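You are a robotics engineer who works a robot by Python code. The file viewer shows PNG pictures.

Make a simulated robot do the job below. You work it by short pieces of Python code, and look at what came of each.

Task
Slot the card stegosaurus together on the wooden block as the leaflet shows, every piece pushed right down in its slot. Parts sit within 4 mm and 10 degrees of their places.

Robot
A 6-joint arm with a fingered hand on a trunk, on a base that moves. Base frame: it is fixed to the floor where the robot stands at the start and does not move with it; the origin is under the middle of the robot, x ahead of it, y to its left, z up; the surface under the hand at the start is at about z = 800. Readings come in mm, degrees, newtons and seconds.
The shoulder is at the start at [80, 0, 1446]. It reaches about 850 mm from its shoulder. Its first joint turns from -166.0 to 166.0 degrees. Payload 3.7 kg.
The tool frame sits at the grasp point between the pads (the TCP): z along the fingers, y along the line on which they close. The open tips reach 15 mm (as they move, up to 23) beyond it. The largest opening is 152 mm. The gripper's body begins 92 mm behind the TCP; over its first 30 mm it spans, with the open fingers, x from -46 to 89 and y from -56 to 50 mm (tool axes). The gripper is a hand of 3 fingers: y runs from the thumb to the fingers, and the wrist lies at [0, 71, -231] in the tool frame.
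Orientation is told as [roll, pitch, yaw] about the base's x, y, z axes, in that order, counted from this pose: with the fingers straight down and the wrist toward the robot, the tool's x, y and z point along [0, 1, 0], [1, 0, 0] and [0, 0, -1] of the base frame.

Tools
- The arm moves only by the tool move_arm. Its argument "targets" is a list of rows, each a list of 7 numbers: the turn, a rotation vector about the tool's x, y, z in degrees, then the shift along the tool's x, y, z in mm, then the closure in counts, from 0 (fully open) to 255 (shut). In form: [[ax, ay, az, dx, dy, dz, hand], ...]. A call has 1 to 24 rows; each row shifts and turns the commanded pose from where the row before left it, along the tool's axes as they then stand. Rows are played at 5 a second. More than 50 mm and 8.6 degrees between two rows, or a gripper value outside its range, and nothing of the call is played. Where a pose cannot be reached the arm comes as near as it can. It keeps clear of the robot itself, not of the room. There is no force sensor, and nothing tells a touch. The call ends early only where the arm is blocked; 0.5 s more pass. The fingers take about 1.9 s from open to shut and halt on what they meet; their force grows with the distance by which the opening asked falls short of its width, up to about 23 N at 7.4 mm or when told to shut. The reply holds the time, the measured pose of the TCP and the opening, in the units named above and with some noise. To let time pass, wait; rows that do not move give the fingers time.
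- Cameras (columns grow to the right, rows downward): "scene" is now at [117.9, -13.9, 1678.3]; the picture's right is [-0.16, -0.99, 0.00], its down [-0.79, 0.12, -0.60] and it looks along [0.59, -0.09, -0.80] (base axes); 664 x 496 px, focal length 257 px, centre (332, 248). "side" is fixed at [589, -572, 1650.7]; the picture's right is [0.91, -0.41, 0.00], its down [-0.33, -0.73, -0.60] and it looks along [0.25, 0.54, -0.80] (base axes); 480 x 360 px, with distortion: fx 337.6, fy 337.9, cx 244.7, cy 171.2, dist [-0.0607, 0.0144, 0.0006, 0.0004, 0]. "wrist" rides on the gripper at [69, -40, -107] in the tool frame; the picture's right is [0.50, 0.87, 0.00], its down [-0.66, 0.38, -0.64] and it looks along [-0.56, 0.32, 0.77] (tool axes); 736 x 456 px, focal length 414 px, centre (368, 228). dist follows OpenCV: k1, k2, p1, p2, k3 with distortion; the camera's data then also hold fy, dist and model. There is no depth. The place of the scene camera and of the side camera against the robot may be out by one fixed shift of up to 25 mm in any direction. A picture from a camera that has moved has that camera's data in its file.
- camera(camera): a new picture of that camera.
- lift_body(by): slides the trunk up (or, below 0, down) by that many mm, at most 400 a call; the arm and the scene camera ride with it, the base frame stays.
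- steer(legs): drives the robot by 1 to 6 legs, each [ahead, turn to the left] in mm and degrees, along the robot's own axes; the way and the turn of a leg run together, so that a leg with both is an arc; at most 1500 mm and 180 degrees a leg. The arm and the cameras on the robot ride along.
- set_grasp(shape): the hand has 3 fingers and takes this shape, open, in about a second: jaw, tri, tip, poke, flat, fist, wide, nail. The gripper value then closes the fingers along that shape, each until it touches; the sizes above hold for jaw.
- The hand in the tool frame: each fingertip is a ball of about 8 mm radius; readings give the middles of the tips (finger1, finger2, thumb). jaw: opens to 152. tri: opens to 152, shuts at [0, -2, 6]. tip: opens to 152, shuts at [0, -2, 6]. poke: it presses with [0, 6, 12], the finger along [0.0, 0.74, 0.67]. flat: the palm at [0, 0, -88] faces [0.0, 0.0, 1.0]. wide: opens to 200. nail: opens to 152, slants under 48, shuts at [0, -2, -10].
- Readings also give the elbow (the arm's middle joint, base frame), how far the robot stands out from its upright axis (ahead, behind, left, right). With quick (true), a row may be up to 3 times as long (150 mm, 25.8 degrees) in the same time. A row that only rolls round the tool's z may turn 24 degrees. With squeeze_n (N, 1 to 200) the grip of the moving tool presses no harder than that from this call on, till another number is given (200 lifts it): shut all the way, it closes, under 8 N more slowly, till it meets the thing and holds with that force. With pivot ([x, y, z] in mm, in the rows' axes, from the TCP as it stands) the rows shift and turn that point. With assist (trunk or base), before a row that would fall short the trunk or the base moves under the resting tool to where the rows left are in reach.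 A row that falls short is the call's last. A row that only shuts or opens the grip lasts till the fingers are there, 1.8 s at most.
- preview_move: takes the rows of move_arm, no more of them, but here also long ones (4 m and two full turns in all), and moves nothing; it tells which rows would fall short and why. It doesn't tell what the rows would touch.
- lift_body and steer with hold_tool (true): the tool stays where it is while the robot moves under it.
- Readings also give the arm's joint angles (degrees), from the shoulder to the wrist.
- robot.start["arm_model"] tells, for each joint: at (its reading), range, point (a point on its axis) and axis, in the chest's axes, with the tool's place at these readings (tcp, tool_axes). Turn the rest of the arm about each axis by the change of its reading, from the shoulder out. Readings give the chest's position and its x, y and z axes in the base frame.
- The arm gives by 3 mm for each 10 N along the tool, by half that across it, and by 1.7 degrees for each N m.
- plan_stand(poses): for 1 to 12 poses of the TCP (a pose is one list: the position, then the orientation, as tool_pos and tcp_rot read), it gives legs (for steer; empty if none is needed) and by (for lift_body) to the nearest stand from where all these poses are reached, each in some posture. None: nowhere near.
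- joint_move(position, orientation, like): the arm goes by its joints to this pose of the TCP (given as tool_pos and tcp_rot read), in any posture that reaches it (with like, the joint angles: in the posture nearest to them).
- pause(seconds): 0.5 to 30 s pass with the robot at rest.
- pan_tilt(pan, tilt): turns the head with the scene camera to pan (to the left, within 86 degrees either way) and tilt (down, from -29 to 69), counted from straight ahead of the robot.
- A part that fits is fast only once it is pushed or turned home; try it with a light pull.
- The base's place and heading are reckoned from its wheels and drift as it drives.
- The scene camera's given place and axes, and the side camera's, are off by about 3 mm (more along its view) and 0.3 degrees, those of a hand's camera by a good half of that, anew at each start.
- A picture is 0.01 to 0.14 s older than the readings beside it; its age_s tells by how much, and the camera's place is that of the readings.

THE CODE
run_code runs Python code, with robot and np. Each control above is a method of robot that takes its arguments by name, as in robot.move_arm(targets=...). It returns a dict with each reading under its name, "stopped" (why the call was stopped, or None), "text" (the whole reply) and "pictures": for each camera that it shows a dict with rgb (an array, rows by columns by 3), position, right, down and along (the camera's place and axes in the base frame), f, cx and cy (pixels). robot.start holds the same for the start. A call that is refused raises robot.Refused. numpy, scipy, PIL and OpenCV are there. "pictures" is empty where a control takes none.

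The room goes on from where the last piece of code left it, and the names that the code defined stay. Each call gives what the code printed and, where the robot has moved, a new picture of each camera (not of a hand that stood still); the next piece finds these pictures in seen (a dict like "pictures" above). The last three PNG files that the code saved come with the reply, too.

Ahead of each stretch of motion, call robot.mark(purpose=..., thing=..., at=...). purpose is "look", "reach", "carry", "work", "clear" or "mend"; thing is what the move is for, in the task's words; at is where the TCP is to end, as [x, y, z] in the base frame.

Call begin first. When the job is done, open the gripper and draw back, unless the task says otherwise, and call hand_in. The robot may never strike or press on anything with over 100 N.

Request:
begin()

```text
The code runs in /workdir/runs/start0.
t: 0.0
tool_pos: [527.5, -95.7, 921.9]
tcp_rot: [0.1, 0.1, 0.1]
width: 151.6
shape: jaw
fingertips: [[72.9, 41.2, 5.6], [-73.4, 41.0, 5.9], [-0.1, -84.5, 6.1]]
joint angles: [10.5, 49.5, 0.0, 26.3, -7.4, -115.2, -11.3]
elbow: [357.3, -49.3, 1251.5]
trunk travel left (down, up): [-807.0, 33.0]
robot x, y, heading: [2.4, -2.5, 0.2]
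stands out: [654.0, 268.0, 304.0, 304.0]
chest position: [-0.9, 0.0, 1446.7]
chest axes: [[1.0, 0.0, 0.0], [0.0, 1.0, 0.0], [0.0, 0.0, 1.0]]
head pan, tilt: [-8.9, 53.2]
at 0 s; pictures: scene, wrist, side
```

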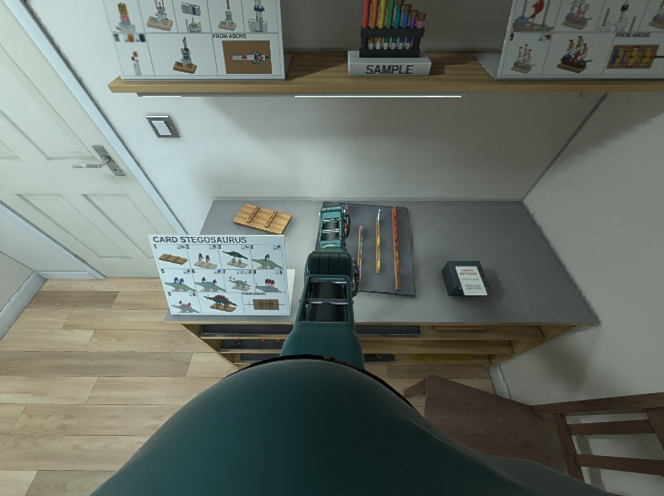

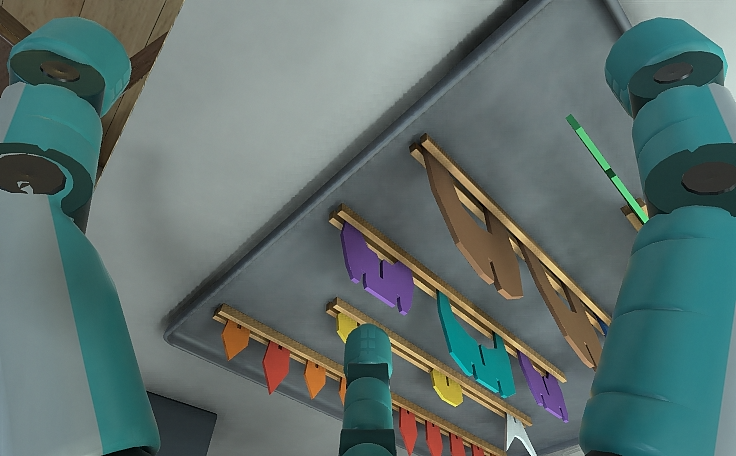

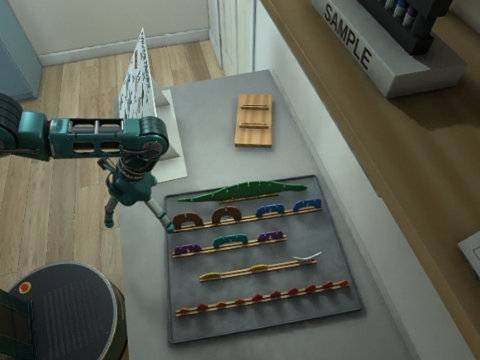

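```python
from PIL import Image
import cv2
print(robot.start.keys())
for k,v in robot.start['pictures'].items():
    print(k, {a:b for a,b in v.items() if a!='rgb'})
print(robot.start['arm_model'])
def crop(p,box,s,name):
    im=Image.fromarray(p['rgb'] if isinstance(p,dict) else p).crop(box)
    im=im.resize((int(im.width*s),int(im.height*s)),Image.LANCZOS); im.save(name)
P0=robot.start['pictures']
crop(P0['scene'],(140,225,305,325),7,'a.png')
crop(P0['side'],(150,160,380,350),5,'b.png')
crop(P0['scene'],(220,190,430,310),5,'c.png')
```

```text
dict_keys(['stopped', 'text', 't', 'tool_pos', 'tcp_rot', 'width', 'shape', 'fingertips', 'joint angles', 'elbow', 'trunk travel left (down, up)', 'robot x, y, heading', 'stands out', 'chest position', 'chest axes', 'head pan, tilt', 'pictures', 'arm_model'])
scene {'position': array([ 117.9,  -13.9, 1678.3]), 'right': array([-0.1553, -0.9879,  0.    ]), 'down': array([-0.7909,  0.1243, -0.5991]), 'along': array([ 0.5919, -0.093 , -0.8006]), 'f': 256.7, 'cx': 332.0, 'cy': 248.0, 'age_s': 0.088}
wrist {'position': array([ 486. ,  -26.4, 1028.8]), 'right': array([ 8.661e-01,  4.999e-01, -6.000e-04]), 'down': array([ 0.3827, -0.6622,  0.6443]), 'along': array([ 0.3217, -0.5582, -0.7648]), 'f': 413.5, 'cx': 368.0, 'cy': 228.0, 'age_s': 0.087}
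side {'position': array([ 589. , -572. , 1650.7]), 'right': array([ 0.9105, -0.4135,  0.    ]), 'down': array([-0.3319, -0.7309, -0.5964]), 'along': array([ 0.2466,  0.543 , -0.8027]), 'f': 337.6, 'cx': 244.7, 'cy': 171.2, 'fy': 337.9, 'dist': array([-0.0607,  0.0144,  0.0006,  0.0004,  0.    ]), 'model': 'radial', 'age_s': 0.098}
{'at': [10.51, 49.51, 0.0, 26.33, -7.44, -115.17, -11.27], 'range': [[-164.0, 164.0], [-66.0, 124.0], [0.0, 0.0], [2.0, 147.0], [-164.0, 164.0], [-115.0, 55.0], [-172.0, 172.0]], 'point': [[79.9, 0.1, 98.3], [79.9, 0.1, 0.1], [156.5, -14.2, -66.4], [357.5, -51.4, -194.9], [428.9, -64.7, -249.4], [598.6, -96.1, -292.9], [553.6, -96.2, -346.6]], 'axis': [[0.0, 0.0, -1.0], [-0.1824, -0.9832, 0.0], [0.0, 0.0, 0.0], [-0.1824, -0.9832, 0.0], [0.9533, -0.1768, -0.2447], [-0.1496, -0.9807, 0.1256], [-0.6427, -0.0001, -0.7661]], 'slides': [False, False, False, False, False, False, False], 'tcp': [527.9, -96.2, -523.5], 'tool_axes': [[-0.0001, 1.0, 0.0], [1.0, 0.0001, 0.0001], [0.0001, 0.0, -1.0]]}
at 0 s; pictures: a.png, b.png, c.png
```

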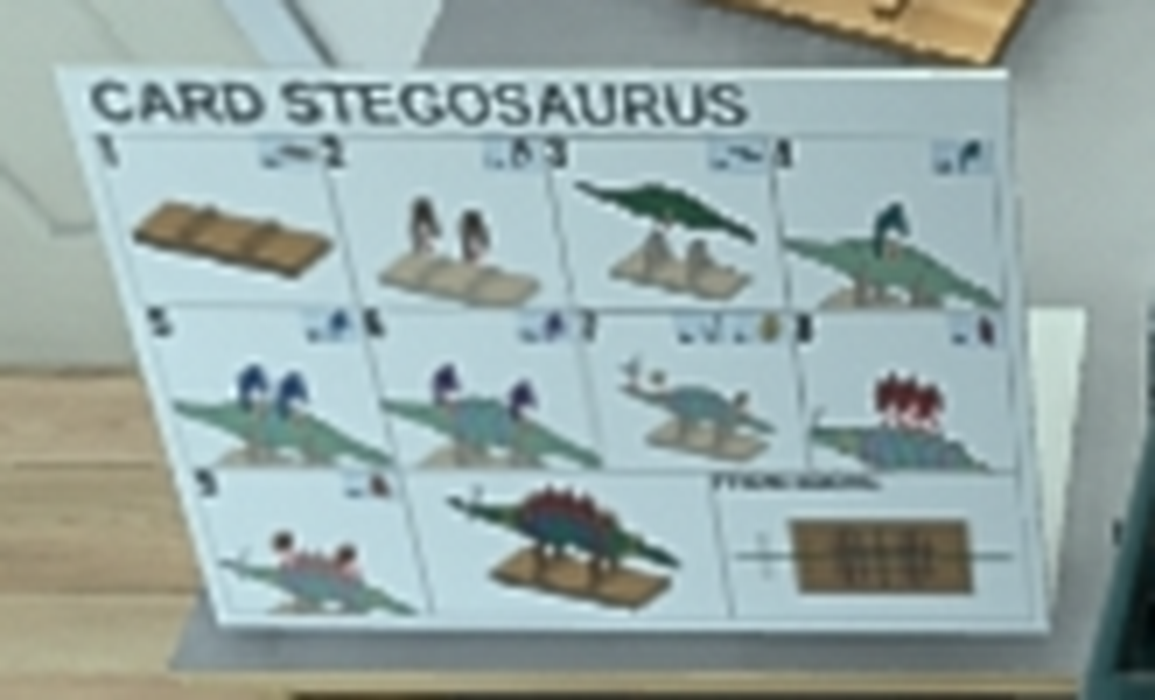

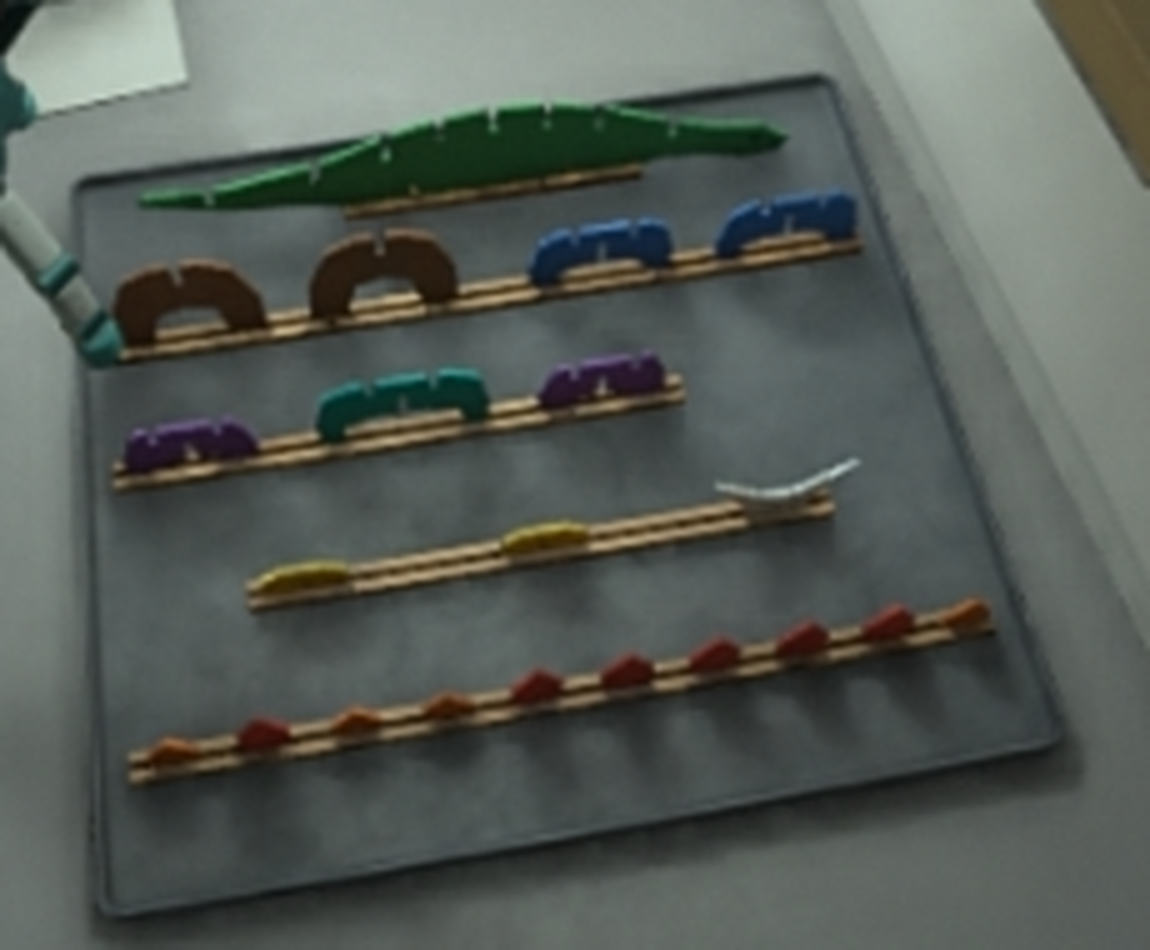

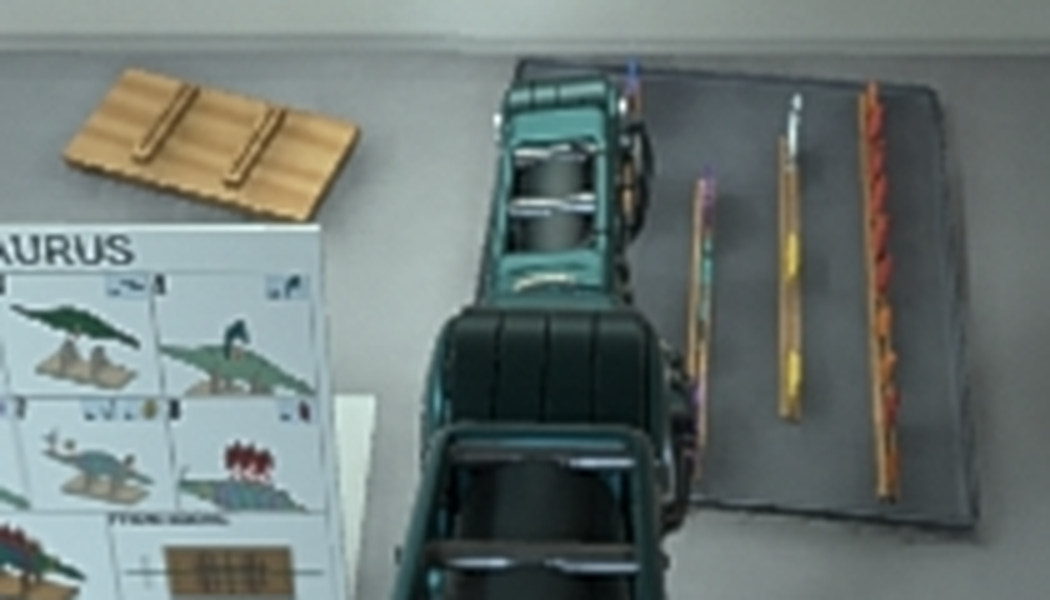

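```python
from scipy.spatial.transform import Rotation as Rot
from scipy.optimize import least_squares
np.set_printoptions(precision=1,suppress=True,linewidth=160)
def camR(p): return np.array([p['right'],p['down'],p['along']],float)
def proj(p,X):
    X=np.asarray(X,float); c=(X-p['position'])@camR(p).T
    x=c[...,0]/c[...,2]; y=c[...,1]/c[...,2]
    if 'dist' in p:
        k1,k2,p1,p2,k3=p['dist']; r2=x*x+y*y; d=1+k1*r2+k2*r2*r2+k3*r2**3
        x,y=x*d+2*p1*x*y+p2*(r2+2*x*x), y*d+p1*(r2+2*y*y)+2*p2*x*y
    return np.stack([p['cx']+p['f']*x,p['cy']+p.get('fy',p['f'])*y],-1)
def ray(p,uv):
    uv=np.asarray(uv,float)
    x=(uv[...,0]-p['cx'])/p['f']; y=(uv[...,1]-p['cy'])/p.get('fy',p['f'])
    if 'dist' in p:
        k1,k2,p1,p2,k3=p['dist']; x0,y0=x,y
        for i in range(20):
            r2=x*x+y*y; d=1+k1*r2+k2*r2*r2+k3*r2**3
            x,y=(x0-2*p1*x*y-p2*(r2+2*x*x))/d,(y0-p1*(r2+2*y*y)-2*p2*x*y)/d
    d=np.stack([x,y,np.ones_like(x)],-1)@camR(p)
    return d/np.linalg.norm(d,axis=-1,keepdims=True)
def onz(p,uv,z):
    d=ray(p,uv); t=(z-p['position'][2])/d[...,2]
    return p['position']+d*t[...,None]
def onplane(p,uv,p0,n):
    d=ray(p,uv); t=((np.array(p0)-p['position'])@n)/(d@n)
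    return p['position']+d*t[...,None]
def tri(obs):
    A=np.zeros((3,3)); b=np.zeros(3)
    for p,uv in obs:
        d=ray(p,uv); M=np.eye(3)-np.outer(d,d); A+=M; b+=M@p['position']
    X=np.linalg.solve(A,b)
    return X,[np.round(proj(p,X)-uv,1) for p,uv in obs]
S,D,W=P0['scene'],P0['side'],P0['wrist']
print('block scene',onz(S,[(233,221),(245.5,203.5),(292,215),(282,234)],812))
print('block side',onz(D,[(238,94),(270,95),(272,145),(235,144)],812))
print('tray scene',onz(S,[(324,202),(407,208),(415,295)],802))
print('tray side',onz(D,[(165,197),(315,175),(362,308),(170,343)],802))
print('leaflet TL',tri([(S,(148,235)),(D,(142,26))]))
print('leaflet TR',tri([(S,(284,235)),(D,(146,58))]))
print('leaflet bottom',onz(S,[(171,315),(290,315)],802))
print('table',onz(S,[(164,321),(599,323),(523,201),(214,199)],800))
crop(D,(90,10,300,200),5,'a.png')
crop(W,(200,100,660,456),2.6,'b.png')
```

```text
block scene [[ 981.1  309.   812. ]
 [1089.4  257.6  812. ]
 [ 977.2   39.9  812. ]
 [ 868.4   90.6  812. ]]
block side [[ 972.6  333.3  812. ]
 [1079.1  278.8  812. ]
 [ 972.7   55.9  812. ]
 [ 863.7  110.1  812. ]]
tray scene [[1051.4 -120.7  802. ]
 [ 947.8 -510.8  802. ]
 [ 500.  -389.   802. ]]
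tray side [[ 594.4   13.2  802. ]
 [1042.9 -101.8  802. ]
 [ 938.4 -493.8  802. ]
 [ 489.5 -374.9  802. ]]
leaflet TL (array([ 701.7,  464.1, 1079.3]), [array([-1.1, -1.3]), array([-0.3,  1.5])])
leaflet TR (array([ 613.8,   65. , 1182.8]), [array([-10.2, -19.2]), array([-11.8,  23.8])])
leaflet bottom [[560.1 498.  802. ]
 [494.1  78.7 802. ]]
table [[  541.8   518.8   800. ]
 [  297.3  -990.    800. ]
 [  907.5 -1095.5   800. ]
 [ 1160.    417.9   800. ]]
at 0 s; pictures: a.png, b.png
```

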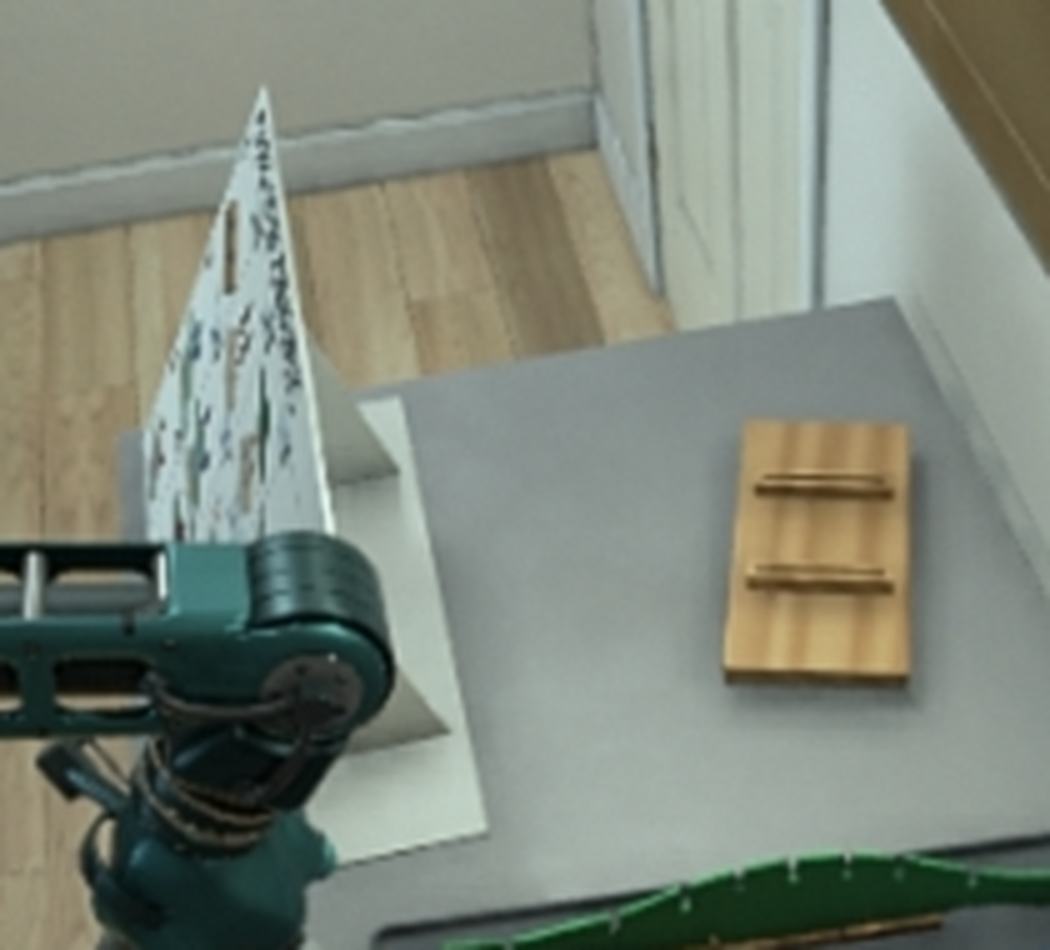

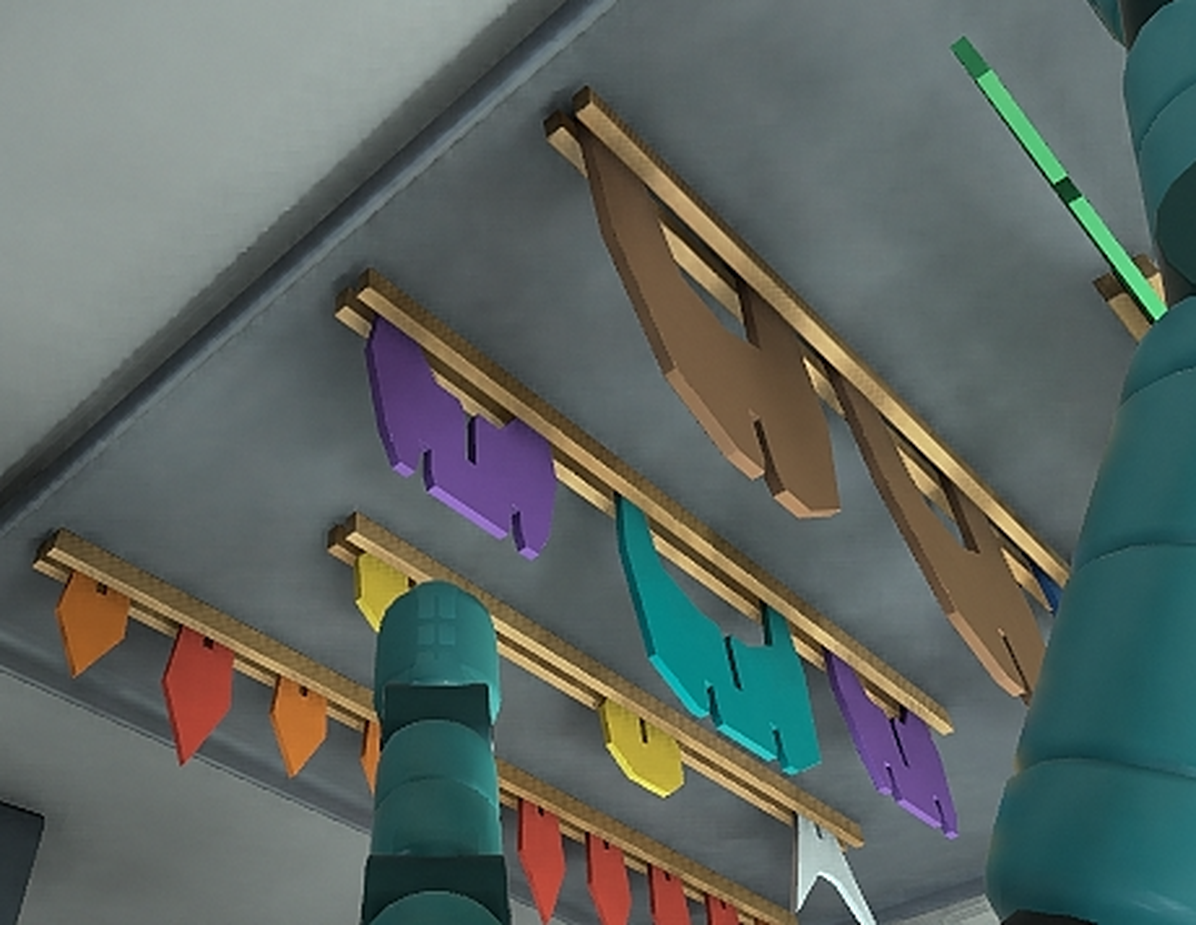

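```python
def grab(cam,n=6):
    ps=[robot.camera(camera=cam) for i in range(n)]
    pp=[q['pictures'][cam] for q in ps]
    p=dict(pp[0]); p['rgbf']=np.mean([q['rgb'].astype(np.float32) for q in pp],0); p['rgb']=np.clip(p['rgbf']+.5,0,255).astype(np.uint8)
    for k in ['position','right','down','along']: p[k]=np.mean([q[k] for q in pp],0)
    p['poss']=np.array([q['position'] for q in pp])
    p['read']=ps[-1]
    return p
S1=grab('scene',12); D1=grab('side',12); W1=grab('wrist',6)
print(W1['poss'], W1['read'].keys()); print(W1['read']['text'])
def rectify(p,o,ex,ey,w,h,s,interp=cv2.INTER_CUBIC):
    u,v=np.meshgrid((np.arange(int(w*s))+.5)/s,(np.arange(int(h*s))+.5)/s)
    X=np.array(o)+u[...,None]*np.array(ex)+v[...,None]*np.array(ey)
    uv=proj(p,X).astype(np.float32)
    return cv2.remap(p['rgb'],uv[...,0]-PO,uv[...,1]-PO,interp)
PO=0.5
crop(S1,(140,225,305,325),8,'a.png')
crop(D1,(160,165,340,265),7,'b.png')
crop(D1,(220,85,290,155),12,'c.png')
print('sample box',tri([(S,(348,62)),(D,(312,4))]),tri([(S,(431,62)),(D,(391,83))]))
```

```text
[[ 486.   -26.4 1028.8]
 [ 486.   -26.4 1028.8]
 [ 486.   -26.4 1028.8]
 [ 486.   -26.4 1028.8]
 [ 486.   -26.4 1028.8]
 [ 486.   -26.4 1028.8]] dict_keys(['stopped', 'text', 'taken', 'pictures'])
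taken
sample box (array([ 875. , -178.8, 1425.5]), [array([1.5, 5.7]), array([ 2.5, -9.6])]) (array([ 838.4, -383.6, 1436.1]), [array([0.3, 1.5]), array([ 1.3, -3.3])])
at 0 s; pictures: a.png, b.png, c.png
```

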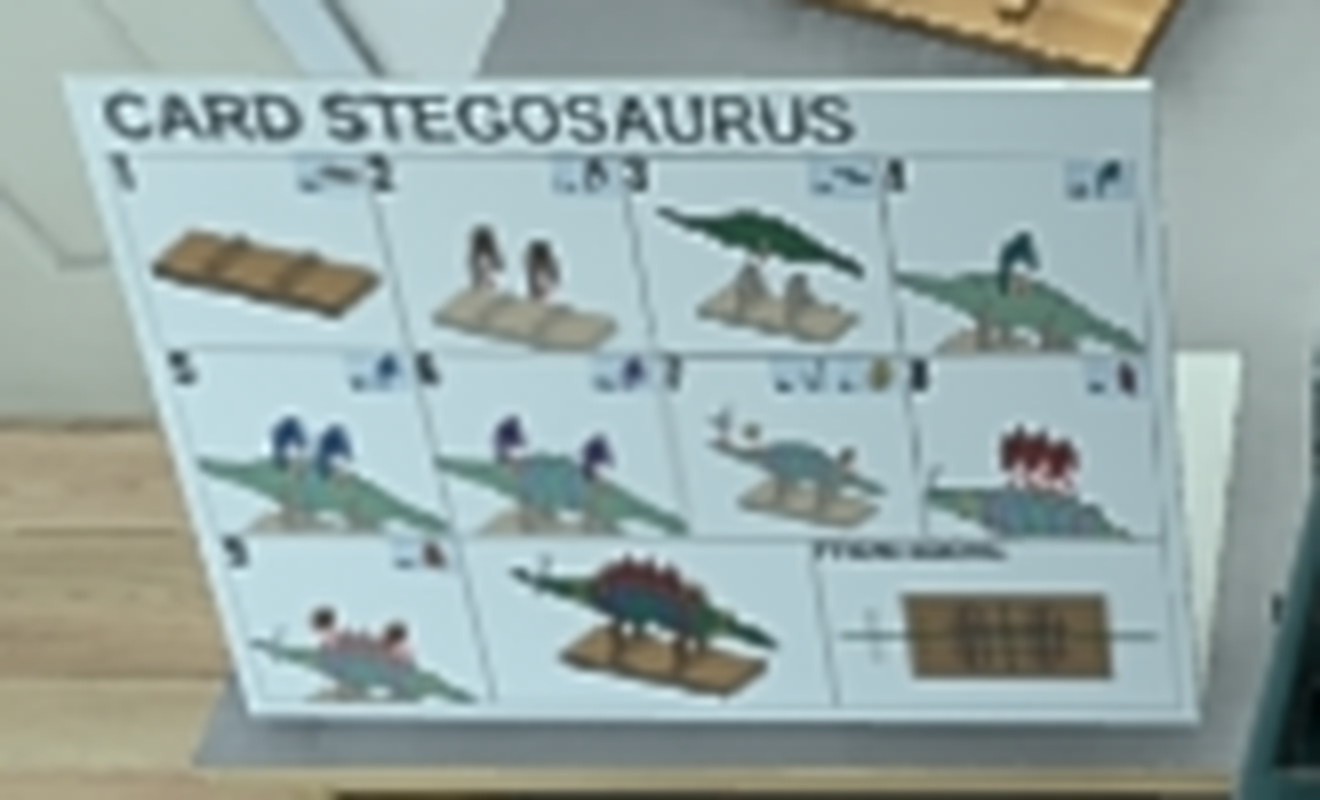

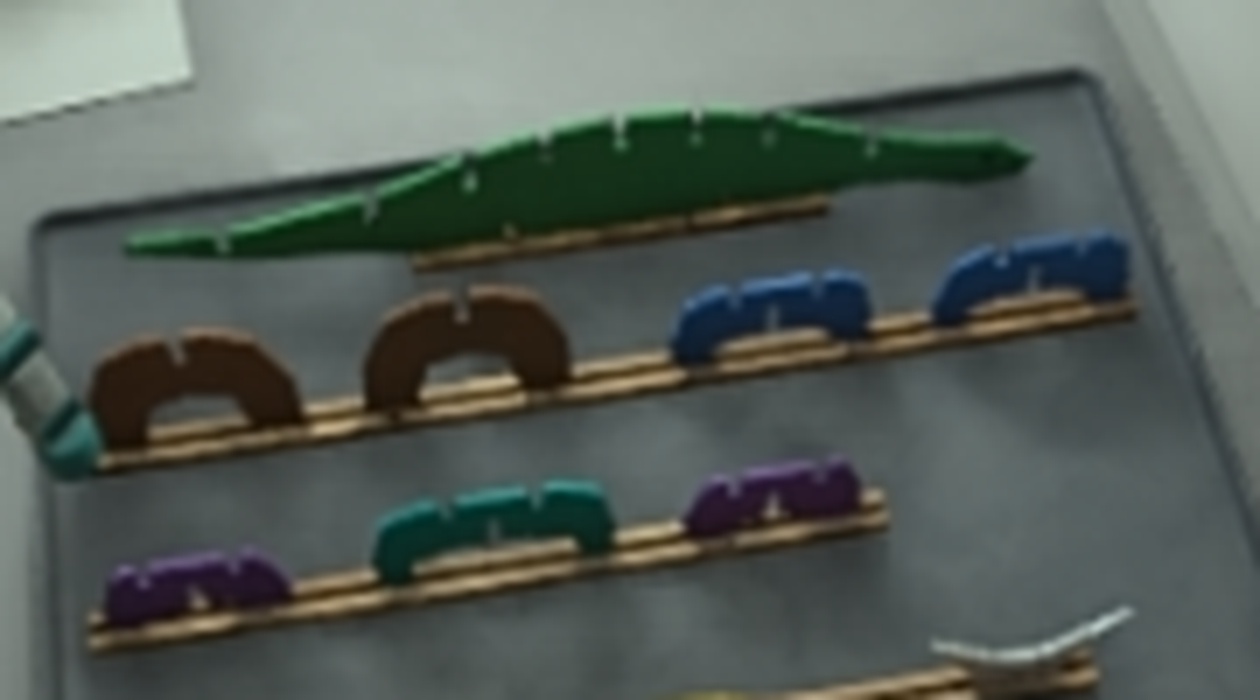

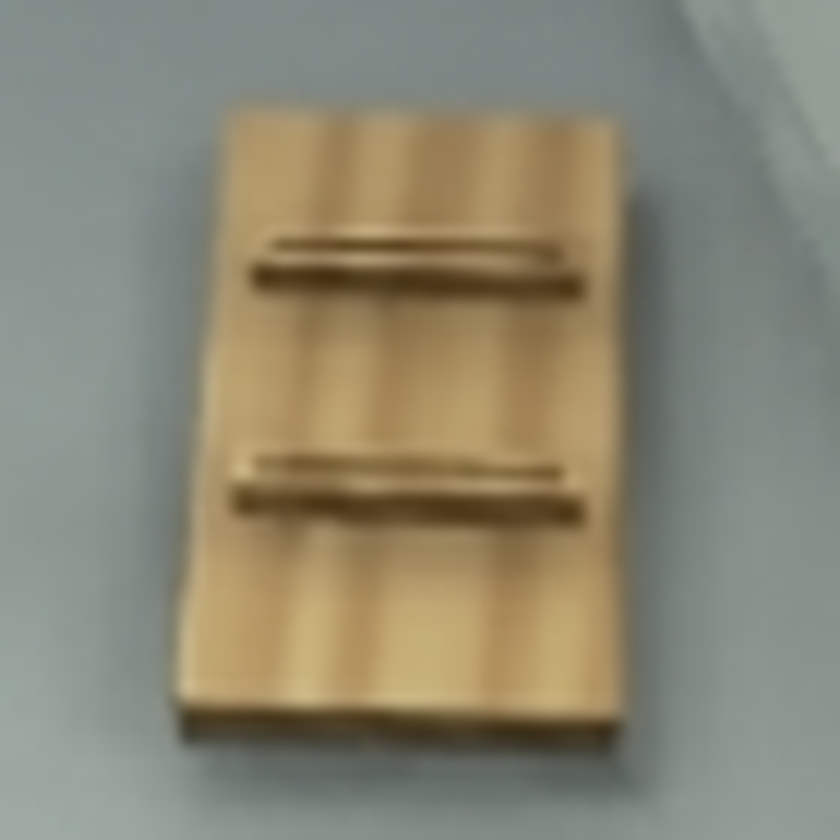

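```python
AM=robot.start['arm_model']
JA=np.array(AM['axis'],float); JP=np.array(AM['point'],float); Q0=np.array(AM['at']); JR=np.array(AM['range'])
T0=np.array(AM['tcp']); R0c=np.array(AM['tool_axes']).T
RB=np.array([[0,1,0],[1,0,0],[0,0,-1.]]).T
def rpy2R(r): return Rot.from_euler('xyz',r,degrees=True).as_matrix()@RB
def R2rpy(R): return Rot.from_matrix(R@RB.T).as_euler('xyz',degrees=True)
def rod(a,t):
    a=a/np.linalg.norm(a); K=np.array([[0,-a[2],a[1]],[a[2],0,-a[0]],[-a[1],a[0],0]])
    return np.eye(3)+np.sin(t)*K+(1-np.cos(t))*K@K
def fk(q,pts=False):
    R=np.eye(3); t=np.zeros(3); out=[];ax=[]
    for i in range(7):
        out.append(R@JP[i]+t); ax.append(R@JA[i])
        if i==2: continue
        Ri=rod(JA[i],np.radians(q[i]-Q0[i])); ti=JP[i]-Ri@JP[i]
        t=R@ti+t; R=R@Ri
    if pts: return R@T0+t,R@R0c,np.array(out),np.array(ax)
    return R@T0+t,R@R0c
print(fk([0,0,0,0,0,0,0],True))
for e in [2,10,20,40,60,90,120,147]:
    o=fk([0,0,0,e,0,0,0],True)[2]; print(e,np.linalg.norm(o[5]-o[1]))
for z in [150,250,350]:
    print(z,onz(D1,[(60,264),(100,275),(122,300),(125,330),(20,276)],z))
for yaw in [64.5,-115.5,-25.5,154.5]:
    print(yaw,robot.plan_stand(poses=[[975,175,900,0,0,yaw]])['text'])
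Image.fromarray(D1['rgb']).resize((1440,1080),Image.LANCZOS).save('a.png')
Image.fromarray(S1['rgb']).resize((1328,992),Image.LANCZOS).save('b.png')
```

```text
(array([ 174. ,    0.1, -825.1]), array([[-0. ,  0.8,  0.6],
       [ 1. , -0. ,  0. ],
       [ 0. ,  0.6, -0.8]]), array([[  79.9,    0.1,   98.3],
       [  79.9,    0.1,    0.1],
       [  79.9,    0. , -102.3],
       [ 114.9,    0.1, -341.2],
       [  79.8,    0. , -425. ],
       [  79.9,    0.1, -603. ],
       [  80. ,    0. , -673. ]]), array([[ 0.,  0., -1.],
       [ 0., -1.,  0.],
       [ 0.,  0.,  0.],
       [ 0., -1., -0.],
       [-0.,  0., -1.],
       [ 0., -1., -0.],
       [ 0.,  0., -1.]]))
2 604.2034813478892
10 606.9214434294964
20 606.2313134413102
40 591.2881832837851
60 558.7209491498138
90 479.287543133815
120 368.7058288317395
147 250.36806190100623
150 [[  38.5  308.8  150. ]
 [ 203.9  179.4  150. ]
 [ 272.    27.3  150. ]
 [ 255.5 -100.   150. ]
 [-143.1  324.6  150. ]]
250 [[  75.2  250.1  250. ]
 [ 229.5  129.3  250. ]
 [ 293.1  -12.7  250. ]
 [ 277.7 -131.4  250. ]
 [ -94.3  264.8  250. ]]
350 [[ 111.9  191.4  350. ]
 [ 255.2   79.3  350. ]
 [ 314.3  -52.6  350. ]
 [ 299.9 -162.9  350. ]
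 [ -45.6  205.1  350. ]]
64.5 legs: [[0.0, 39.8], [1171.5, 0.0], [0.0, -69.8]]
by: -200.0
-115.5 legs: None
by: None
-25.5 legs: None
by: None
154.5 legs: None
by: None
at 0 s; pictures: scene, wrist, side, a.png, b.png
```

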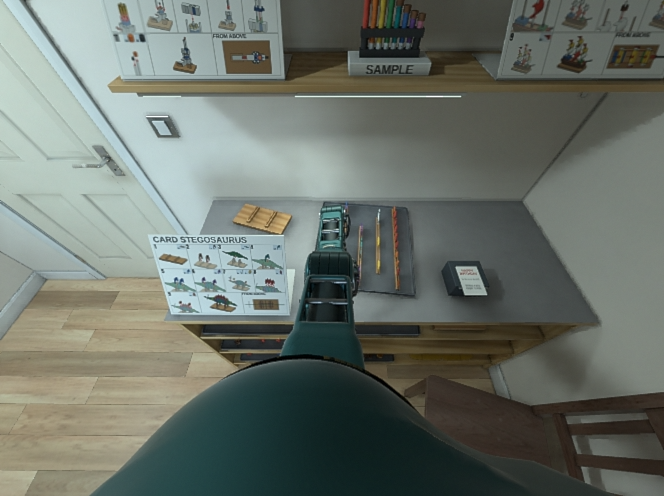

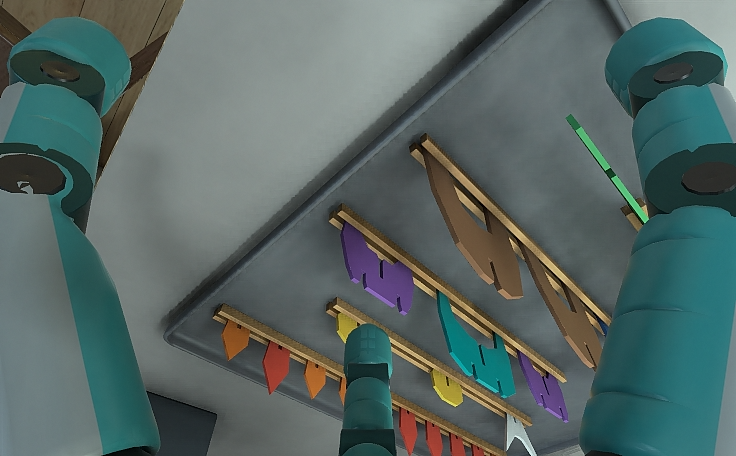

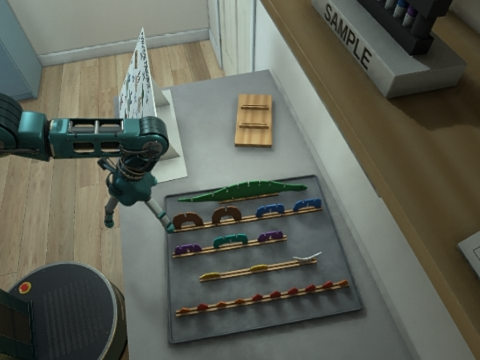

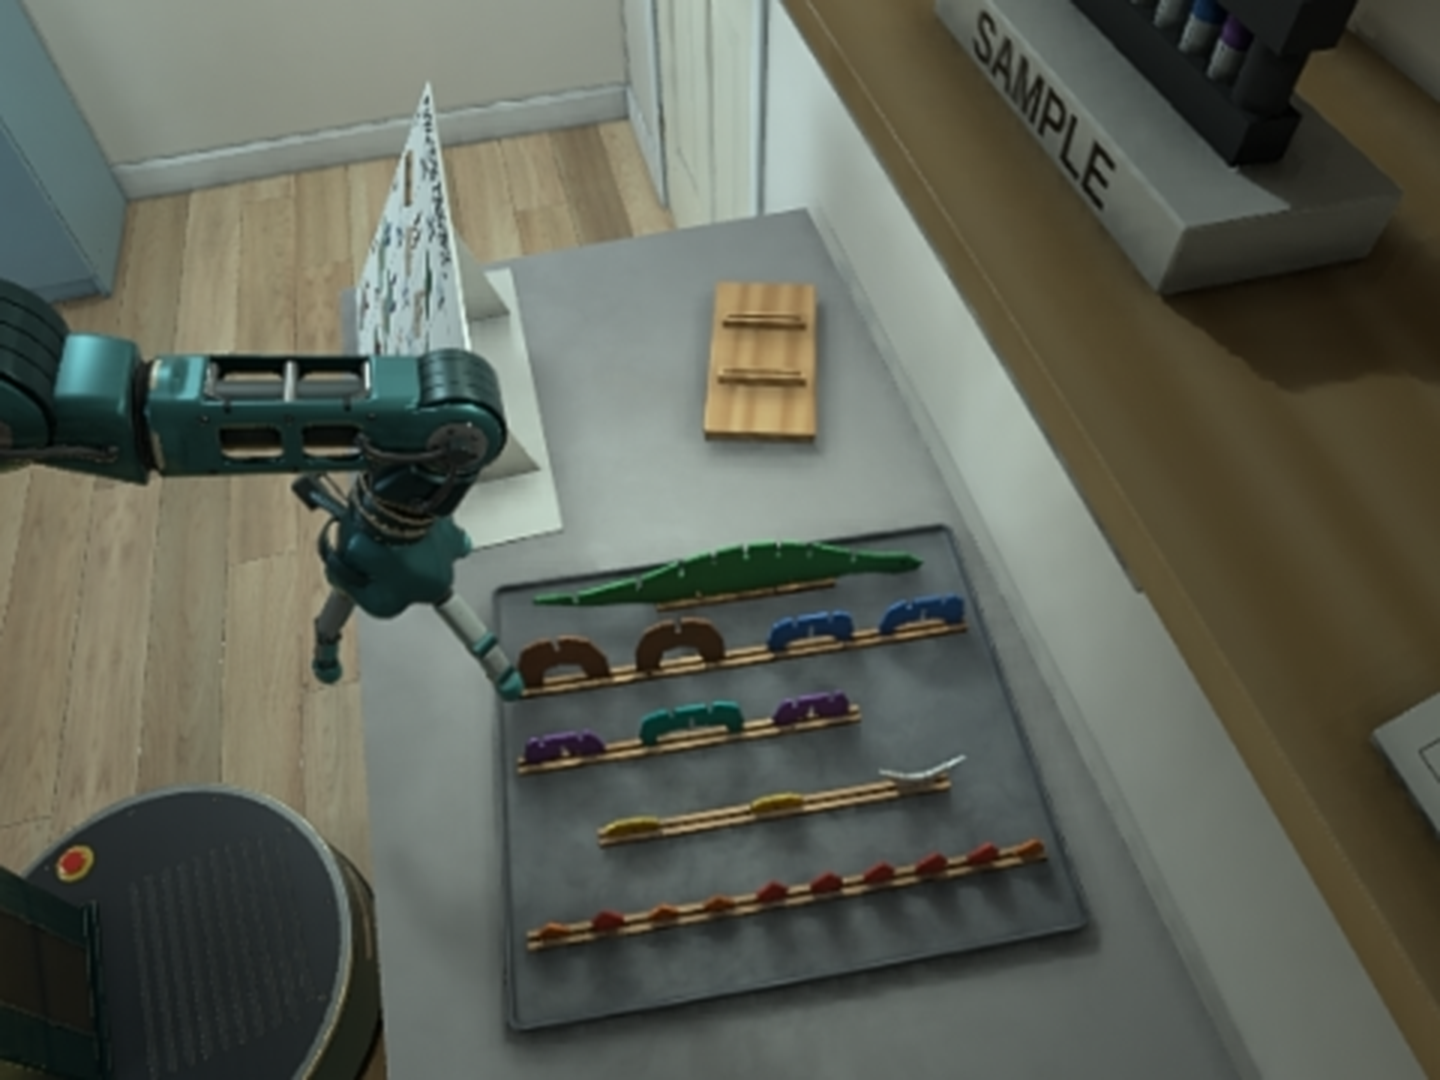

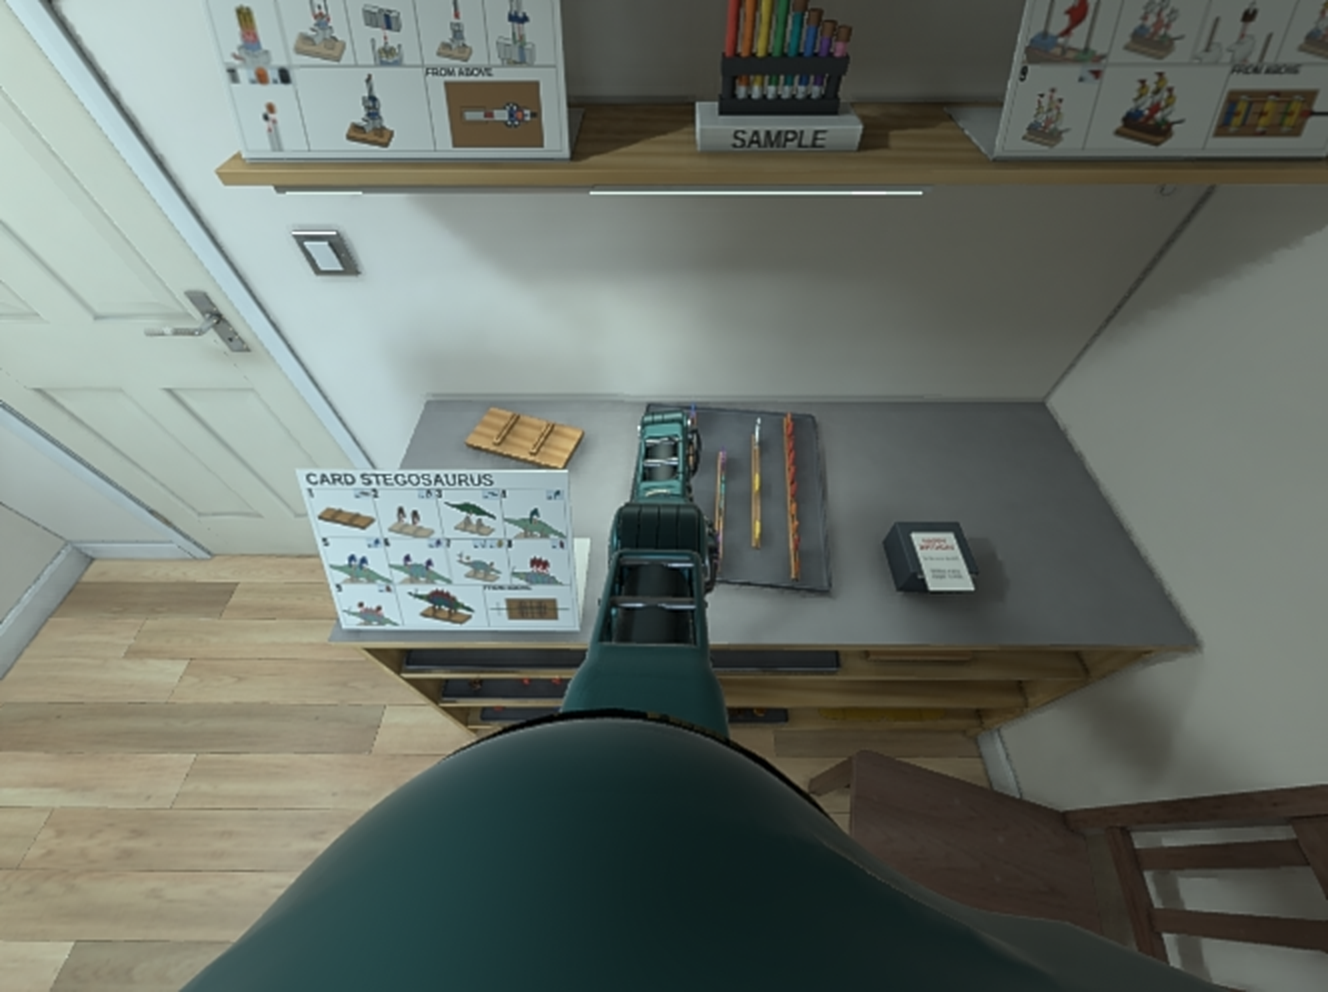

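```python
ang=np.arctan2(-(541.8-297.3),518.8+990)
nT=np.array([np.cos(ang),np.sin(ang),0]); tT=np.array([-np.sin(ang),np.cos(ang),0])
def NT(X): X=np.asarray(X,float); return np.stack([X@nT,X@tT,X[...,2]],-1)
print(np.degrees(ang))
crop(S1,(150,305,330,385),7,'a.png'); crop(S1,(380,305,620,420),5,'b.png')
print('cab bottom',NT(onz(S1,[(492.5,366.5),(405,366),(239,367.5)],0)))
print('table edge side',NT(onz(D1,[(114,97),(120,220),(128,355)],800)))
print('table edge scene',NT(onz(S1,[(164,321),(290,322),(400,322.5),(599,323)],800)))
print('chair seat',NT(onz(S1,[(428,376),(535,405),(425,416)],460)), NT(onz(S1,[(405,396)],0)))
print('leaflet stand',NT(onz(D1,[(170,90),(187,176),(157,182)],802)))
TL=tri([(S1,(148,234.5)),(D1,(142.6,27))])[0]; print(NT(TL), NT(onz(S1,(284,234.5),TL[2])))
print('shelf edge',NT(onplane(S1,[(109,86),(330,84)],[0,0,1390],np.array([0,0,1.]))))
pcs={'tail':((178,200.5),845),'head':((307,187.5),840),'bodytop':((248.5,182),885),'leg1':((185.5,213),870),'leg2':((226,206),880),'blue1':((270,205),860),'blue2':((307,200.5),860),'pur1':((188,245),848),'teal':((230,235),865),'pur2':((270,232),848),
'y1':((211,273.5),835),'y2':((259,265.5),835),'spk':((307,258),835),'o1':((184,308.5),835),'r1':((203,304.5),842),'o4':((344,280.5),835),'r6':((329,281.5),842)}
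for k,(uv,z) in pcs.items(): print(k,onz(D1,uv,z),NT(onz(D1,uv,z)))
print('racks')
for uv in [(219,203),(278,194.5),(174,231),(322,209),(173,256),(287,238),(200,279),(316,261),(176,314),(349,284)]:
    print(onz(D1,uv,812),NT(onz(D1,uv,812)))
print('block',NT(onz(S1,[(233,221),(245.5,203.5),(292,215),(282,234)],815)))
```

```text
-9.204726191216935
cab bottom [[ 480.9 -967.3    0. ]
 [ 481.2 -436.7    0. ]
 [ 468.   570.1    0. ]]
table edge side [[ 450.9  609.7  800. ]
 [ 449.1   65.6  800. ]
 [ 446.2 -292.6  800. ]]
table edge scene [[ 451.8  598.8  800. ]
 [ 450.3  154.4  800. ]
 [ 450.3 -232.   800. ]
 [ 451.8 -929.6  800. ]]
chair seat [[ 342.1 -408.2  460. ]
 [ 236.8 -819.9  460. ]
 [ 197.2 -364.5  460. ]] [[ 322.  -410.3    0. ]]
leaflet stand [[663.3 588.5 802. ]
 [660.7 167.2 802. ]
 [567.6 169.  802. ]]
[ 620.3  571.2 1077.1] [ 619.2  153.7 1077.1]
shelf edge [[ 869.4  601.5 1390. ]
 [ 884.9   14.2 1390. ]]
tail [624.2 -42.7 845. ] [623.   57.7 845. ]
head [ 977.9 -151.6  840. ] [989.6   6.8 840. ]
bodytop [818.4 -92.1 885. ] [822.6  40.  885. ]
leg1 [ 629.4 -104.4  870. ] [638.   -2.4 870. ]
leg2 [ 733.4 -134.5  880. ] [745.5 -15.4 880. ]
blue1 [ 847.2 -169.7  860. ] [863.5 -31.9 860. ]
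blue2 [ 946.3 -199.1  860. ] [966.  -45.1 860. ]
pur1 [ 606.3 -182.9  848. ] [627.8 -83.6 848. ]
teal [ 712.6 -209.2  865. ] [736.9 -92.5 865. ]
pur2 [ 814.  -236.7  848. ] [ 841.4 -103.5  848. ]
y1 [ 633.8 -272.   835. ] [ 669.2 -167.1  835. ]
y2 [ 750.7 -302.4  835. ] [ 789.4 -178.4  835. ]
spk [ 870.2 -335.4  835. ] [ 912.6 -191.9  835. ]
o1 [ 545.9 -324.5  835. ] [ 590.7 -233.   835. ]
r1 [ 589.6 -336.   842. ] [ 635.8 -237.4  842. ]
o4 [ 923.2 -423.8  835. ] [ 979.1 -270.7  835. ]
r6 [ 885.8 -411.7  842. ] [ 940.3 -264.7  842. ]
racks
[731.5 -78.2 812. ] [734.6  39.8 812. ]
[ 900.7 -123.   812. ] [908.7  22.7 812. ]
[ 585.4 -110.4  812. ] [595.5 -15.4 812. ]
[ 992.7 -219.1  812. ] [1014.9  -57.4  812. ]
[ 561.  -178.9  812. ] [582.4 -86.8 812. ]
[ 857.8 -256.8  812. ] [ 887.9 -116.2  812. ]
[ 604.7 -265.4  812. ] [ 639.3 -165.3  812. ]
[ 895.3 -345.6  812. ] [ 939. -198.  812.]
[ 523.1 -321.8  812. ] [ 567.8 -234.   812. ]
[ 939.  -432.5  812. ] [ 996.1 -276.7  812. ]
block [[ 916.3  460.4  815. ]
 [1031.   427.1  815. ]
 [ 955.4  195.1  815. ]
 [ 840.2  227.6  815. ]]
at 0 s; pictures: a.png, b.png
```

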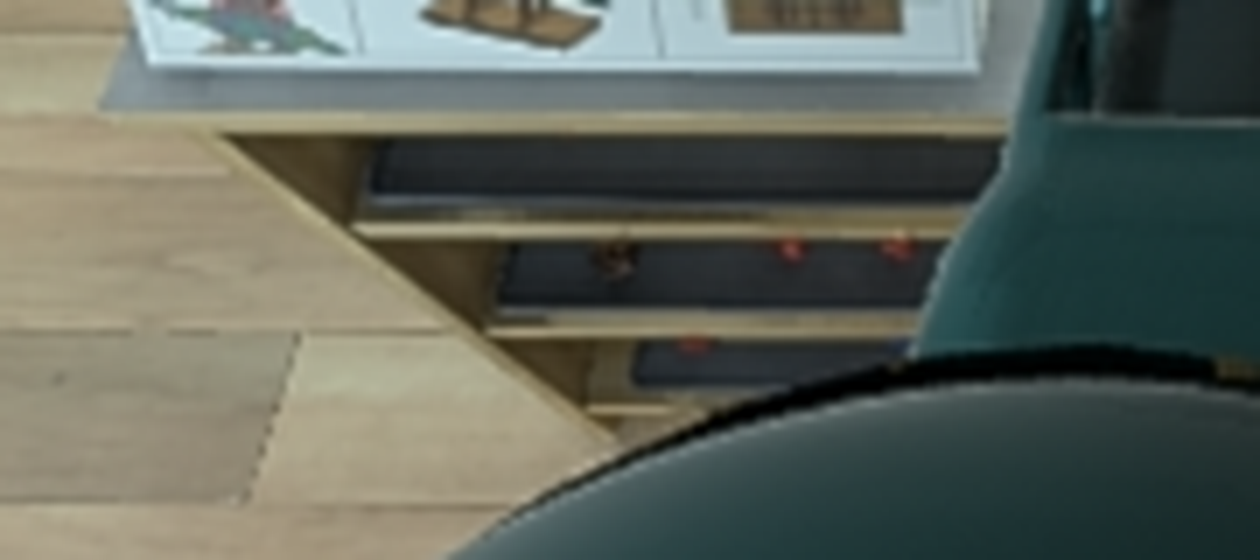

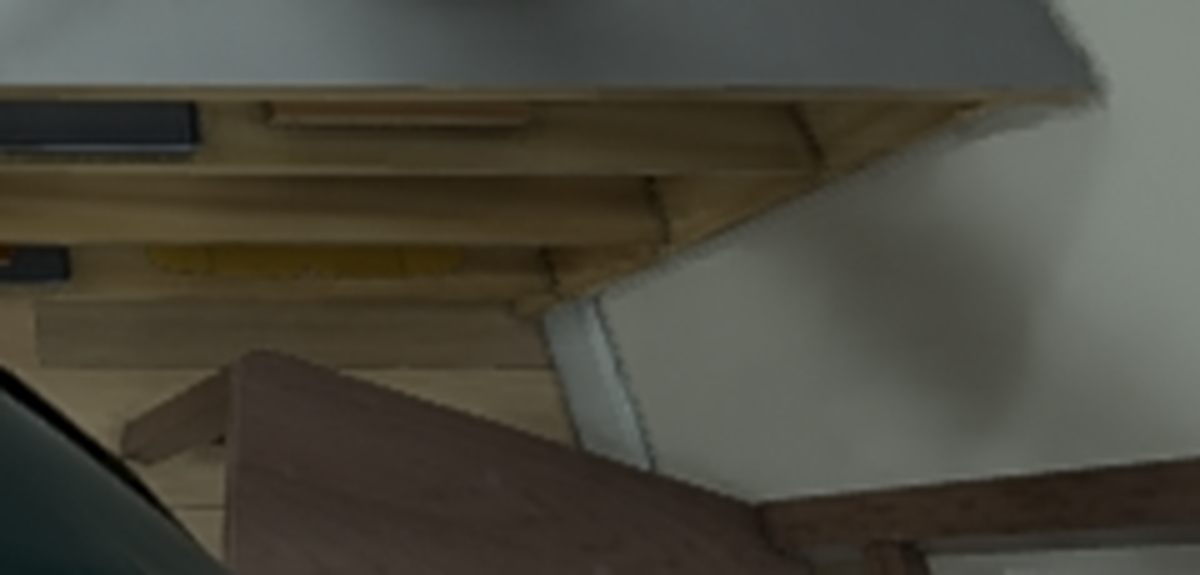

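```python
def XY(n,t,z=0): return nT*n+tT*t+np.array([0,0,z])
def legs2pose(legs,p0=(0,0,0)):
    x,y,h=p0; h=np.radians(h)
    for a,tu in legs:
        tu=np.radians(tu)
        if abs(tu)<1e-6: x+=a*np.cos(h); y+=a*np.sin(h)
        else: r=a/tu; x+=r*(np.sin(h+tu)-np.sin(h)); y-=r*(np.cos(h+tu)-np.cos(h))
        h+=tu
    return x,y,np.degrees(h)
for t in [0,200]:
  for n in [680,720,750,780,800,820,850,880]:
    r=robot.plan_stand(poses=[list(XY(n,t,900))+[0,0,80]])
    if r.get('legs') is None: print(t,n,None); continue
    x,y,h=legs2pose(r['legs'],(2.4,-2.5,0.2)); print(t,n,r['legs'],r['by'],NT([x,y,0]),round(h+9.2,1))
# base outline
pts=np.array([(60,264),(75,262.5),(90,266),(105,276),(114,292),(117,312),(114,332),(107,348),(40,267),(20,278)],float)
for z in [150,200,250,300]:
    X=onz(D1,pts,z)[:,:2]
    f=least_squares(lambda c:np.linalg.norm(X-c[:2],axis=1)-c[2],[0,0,270]); print(z,f.x,np.abs(f.fun).max())
```

```text
0 680 [[0.0, 26.6], [167.7, 0.0], [0.0, -26.6]] -200.0 [138.4  96.5   0. ] 9.4
0 720 [[0.0, 26.6], [167.7, 0.0], [0.0, -26.6]] -200.0 [138.4  96.5   0. ] 9.4
0 750 [[150.0, 0.0]] -200.0 [150.8  22.4   0. ] 9.4
0 780 [[0.0, -26.6], [167.7, 0.0], [0.0, 26.6]] -200.0 [163.  -51.7   0. ] 9.4
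0 800 [[150.0, 0.0]] -300.0 [150.8  22.4   0. ] 9.4
0 820 None
0 850 None
0 880 None
200 680 [[0.0, 53.1], [375.0, 0.0], [0.0, -53.1]] -100.0 [175.9 330.6   0. ] 9.4
200 720 [[0.0, 53.1], [375.0, 0.0], [0.0, -53.1]] -200.0 [175.9 330.6   0. ] 9.4
200 750 [[0.0, 53.1], [375.0, 0.0], [0.0, -53.1]] -200.0 [175.9 330.6   0. ] 9.4
200 780 [[0.0, 53.1], [375.0, 0.0], [0.0, -53.1]] -300.0 [175.9 330.6   0. ] 9.4
200 800 [[0.0, 53.1], [375.0, 0.0], [0.0, -53.1]] -300.0 [175.9 330.6   0. ] 9.4
200 820 [[0.0, 53.1], [375.0, 0.0], [0.0, -53.1]] -300.0 [175.9 330.6   0. ] 9.4
200 850 None
200 880 None
150 [-38.2  46.1 283.8] 10.078115220547204
200 [-17.3  25.5 274.3] 9.742333277193836
250 [  3.6   4.9 264.8] 9.406555168709417
300 [ 24.5 -15.7 255.4] 9.070772475520386
at 0 s; pictures: scene, wrist, side
```

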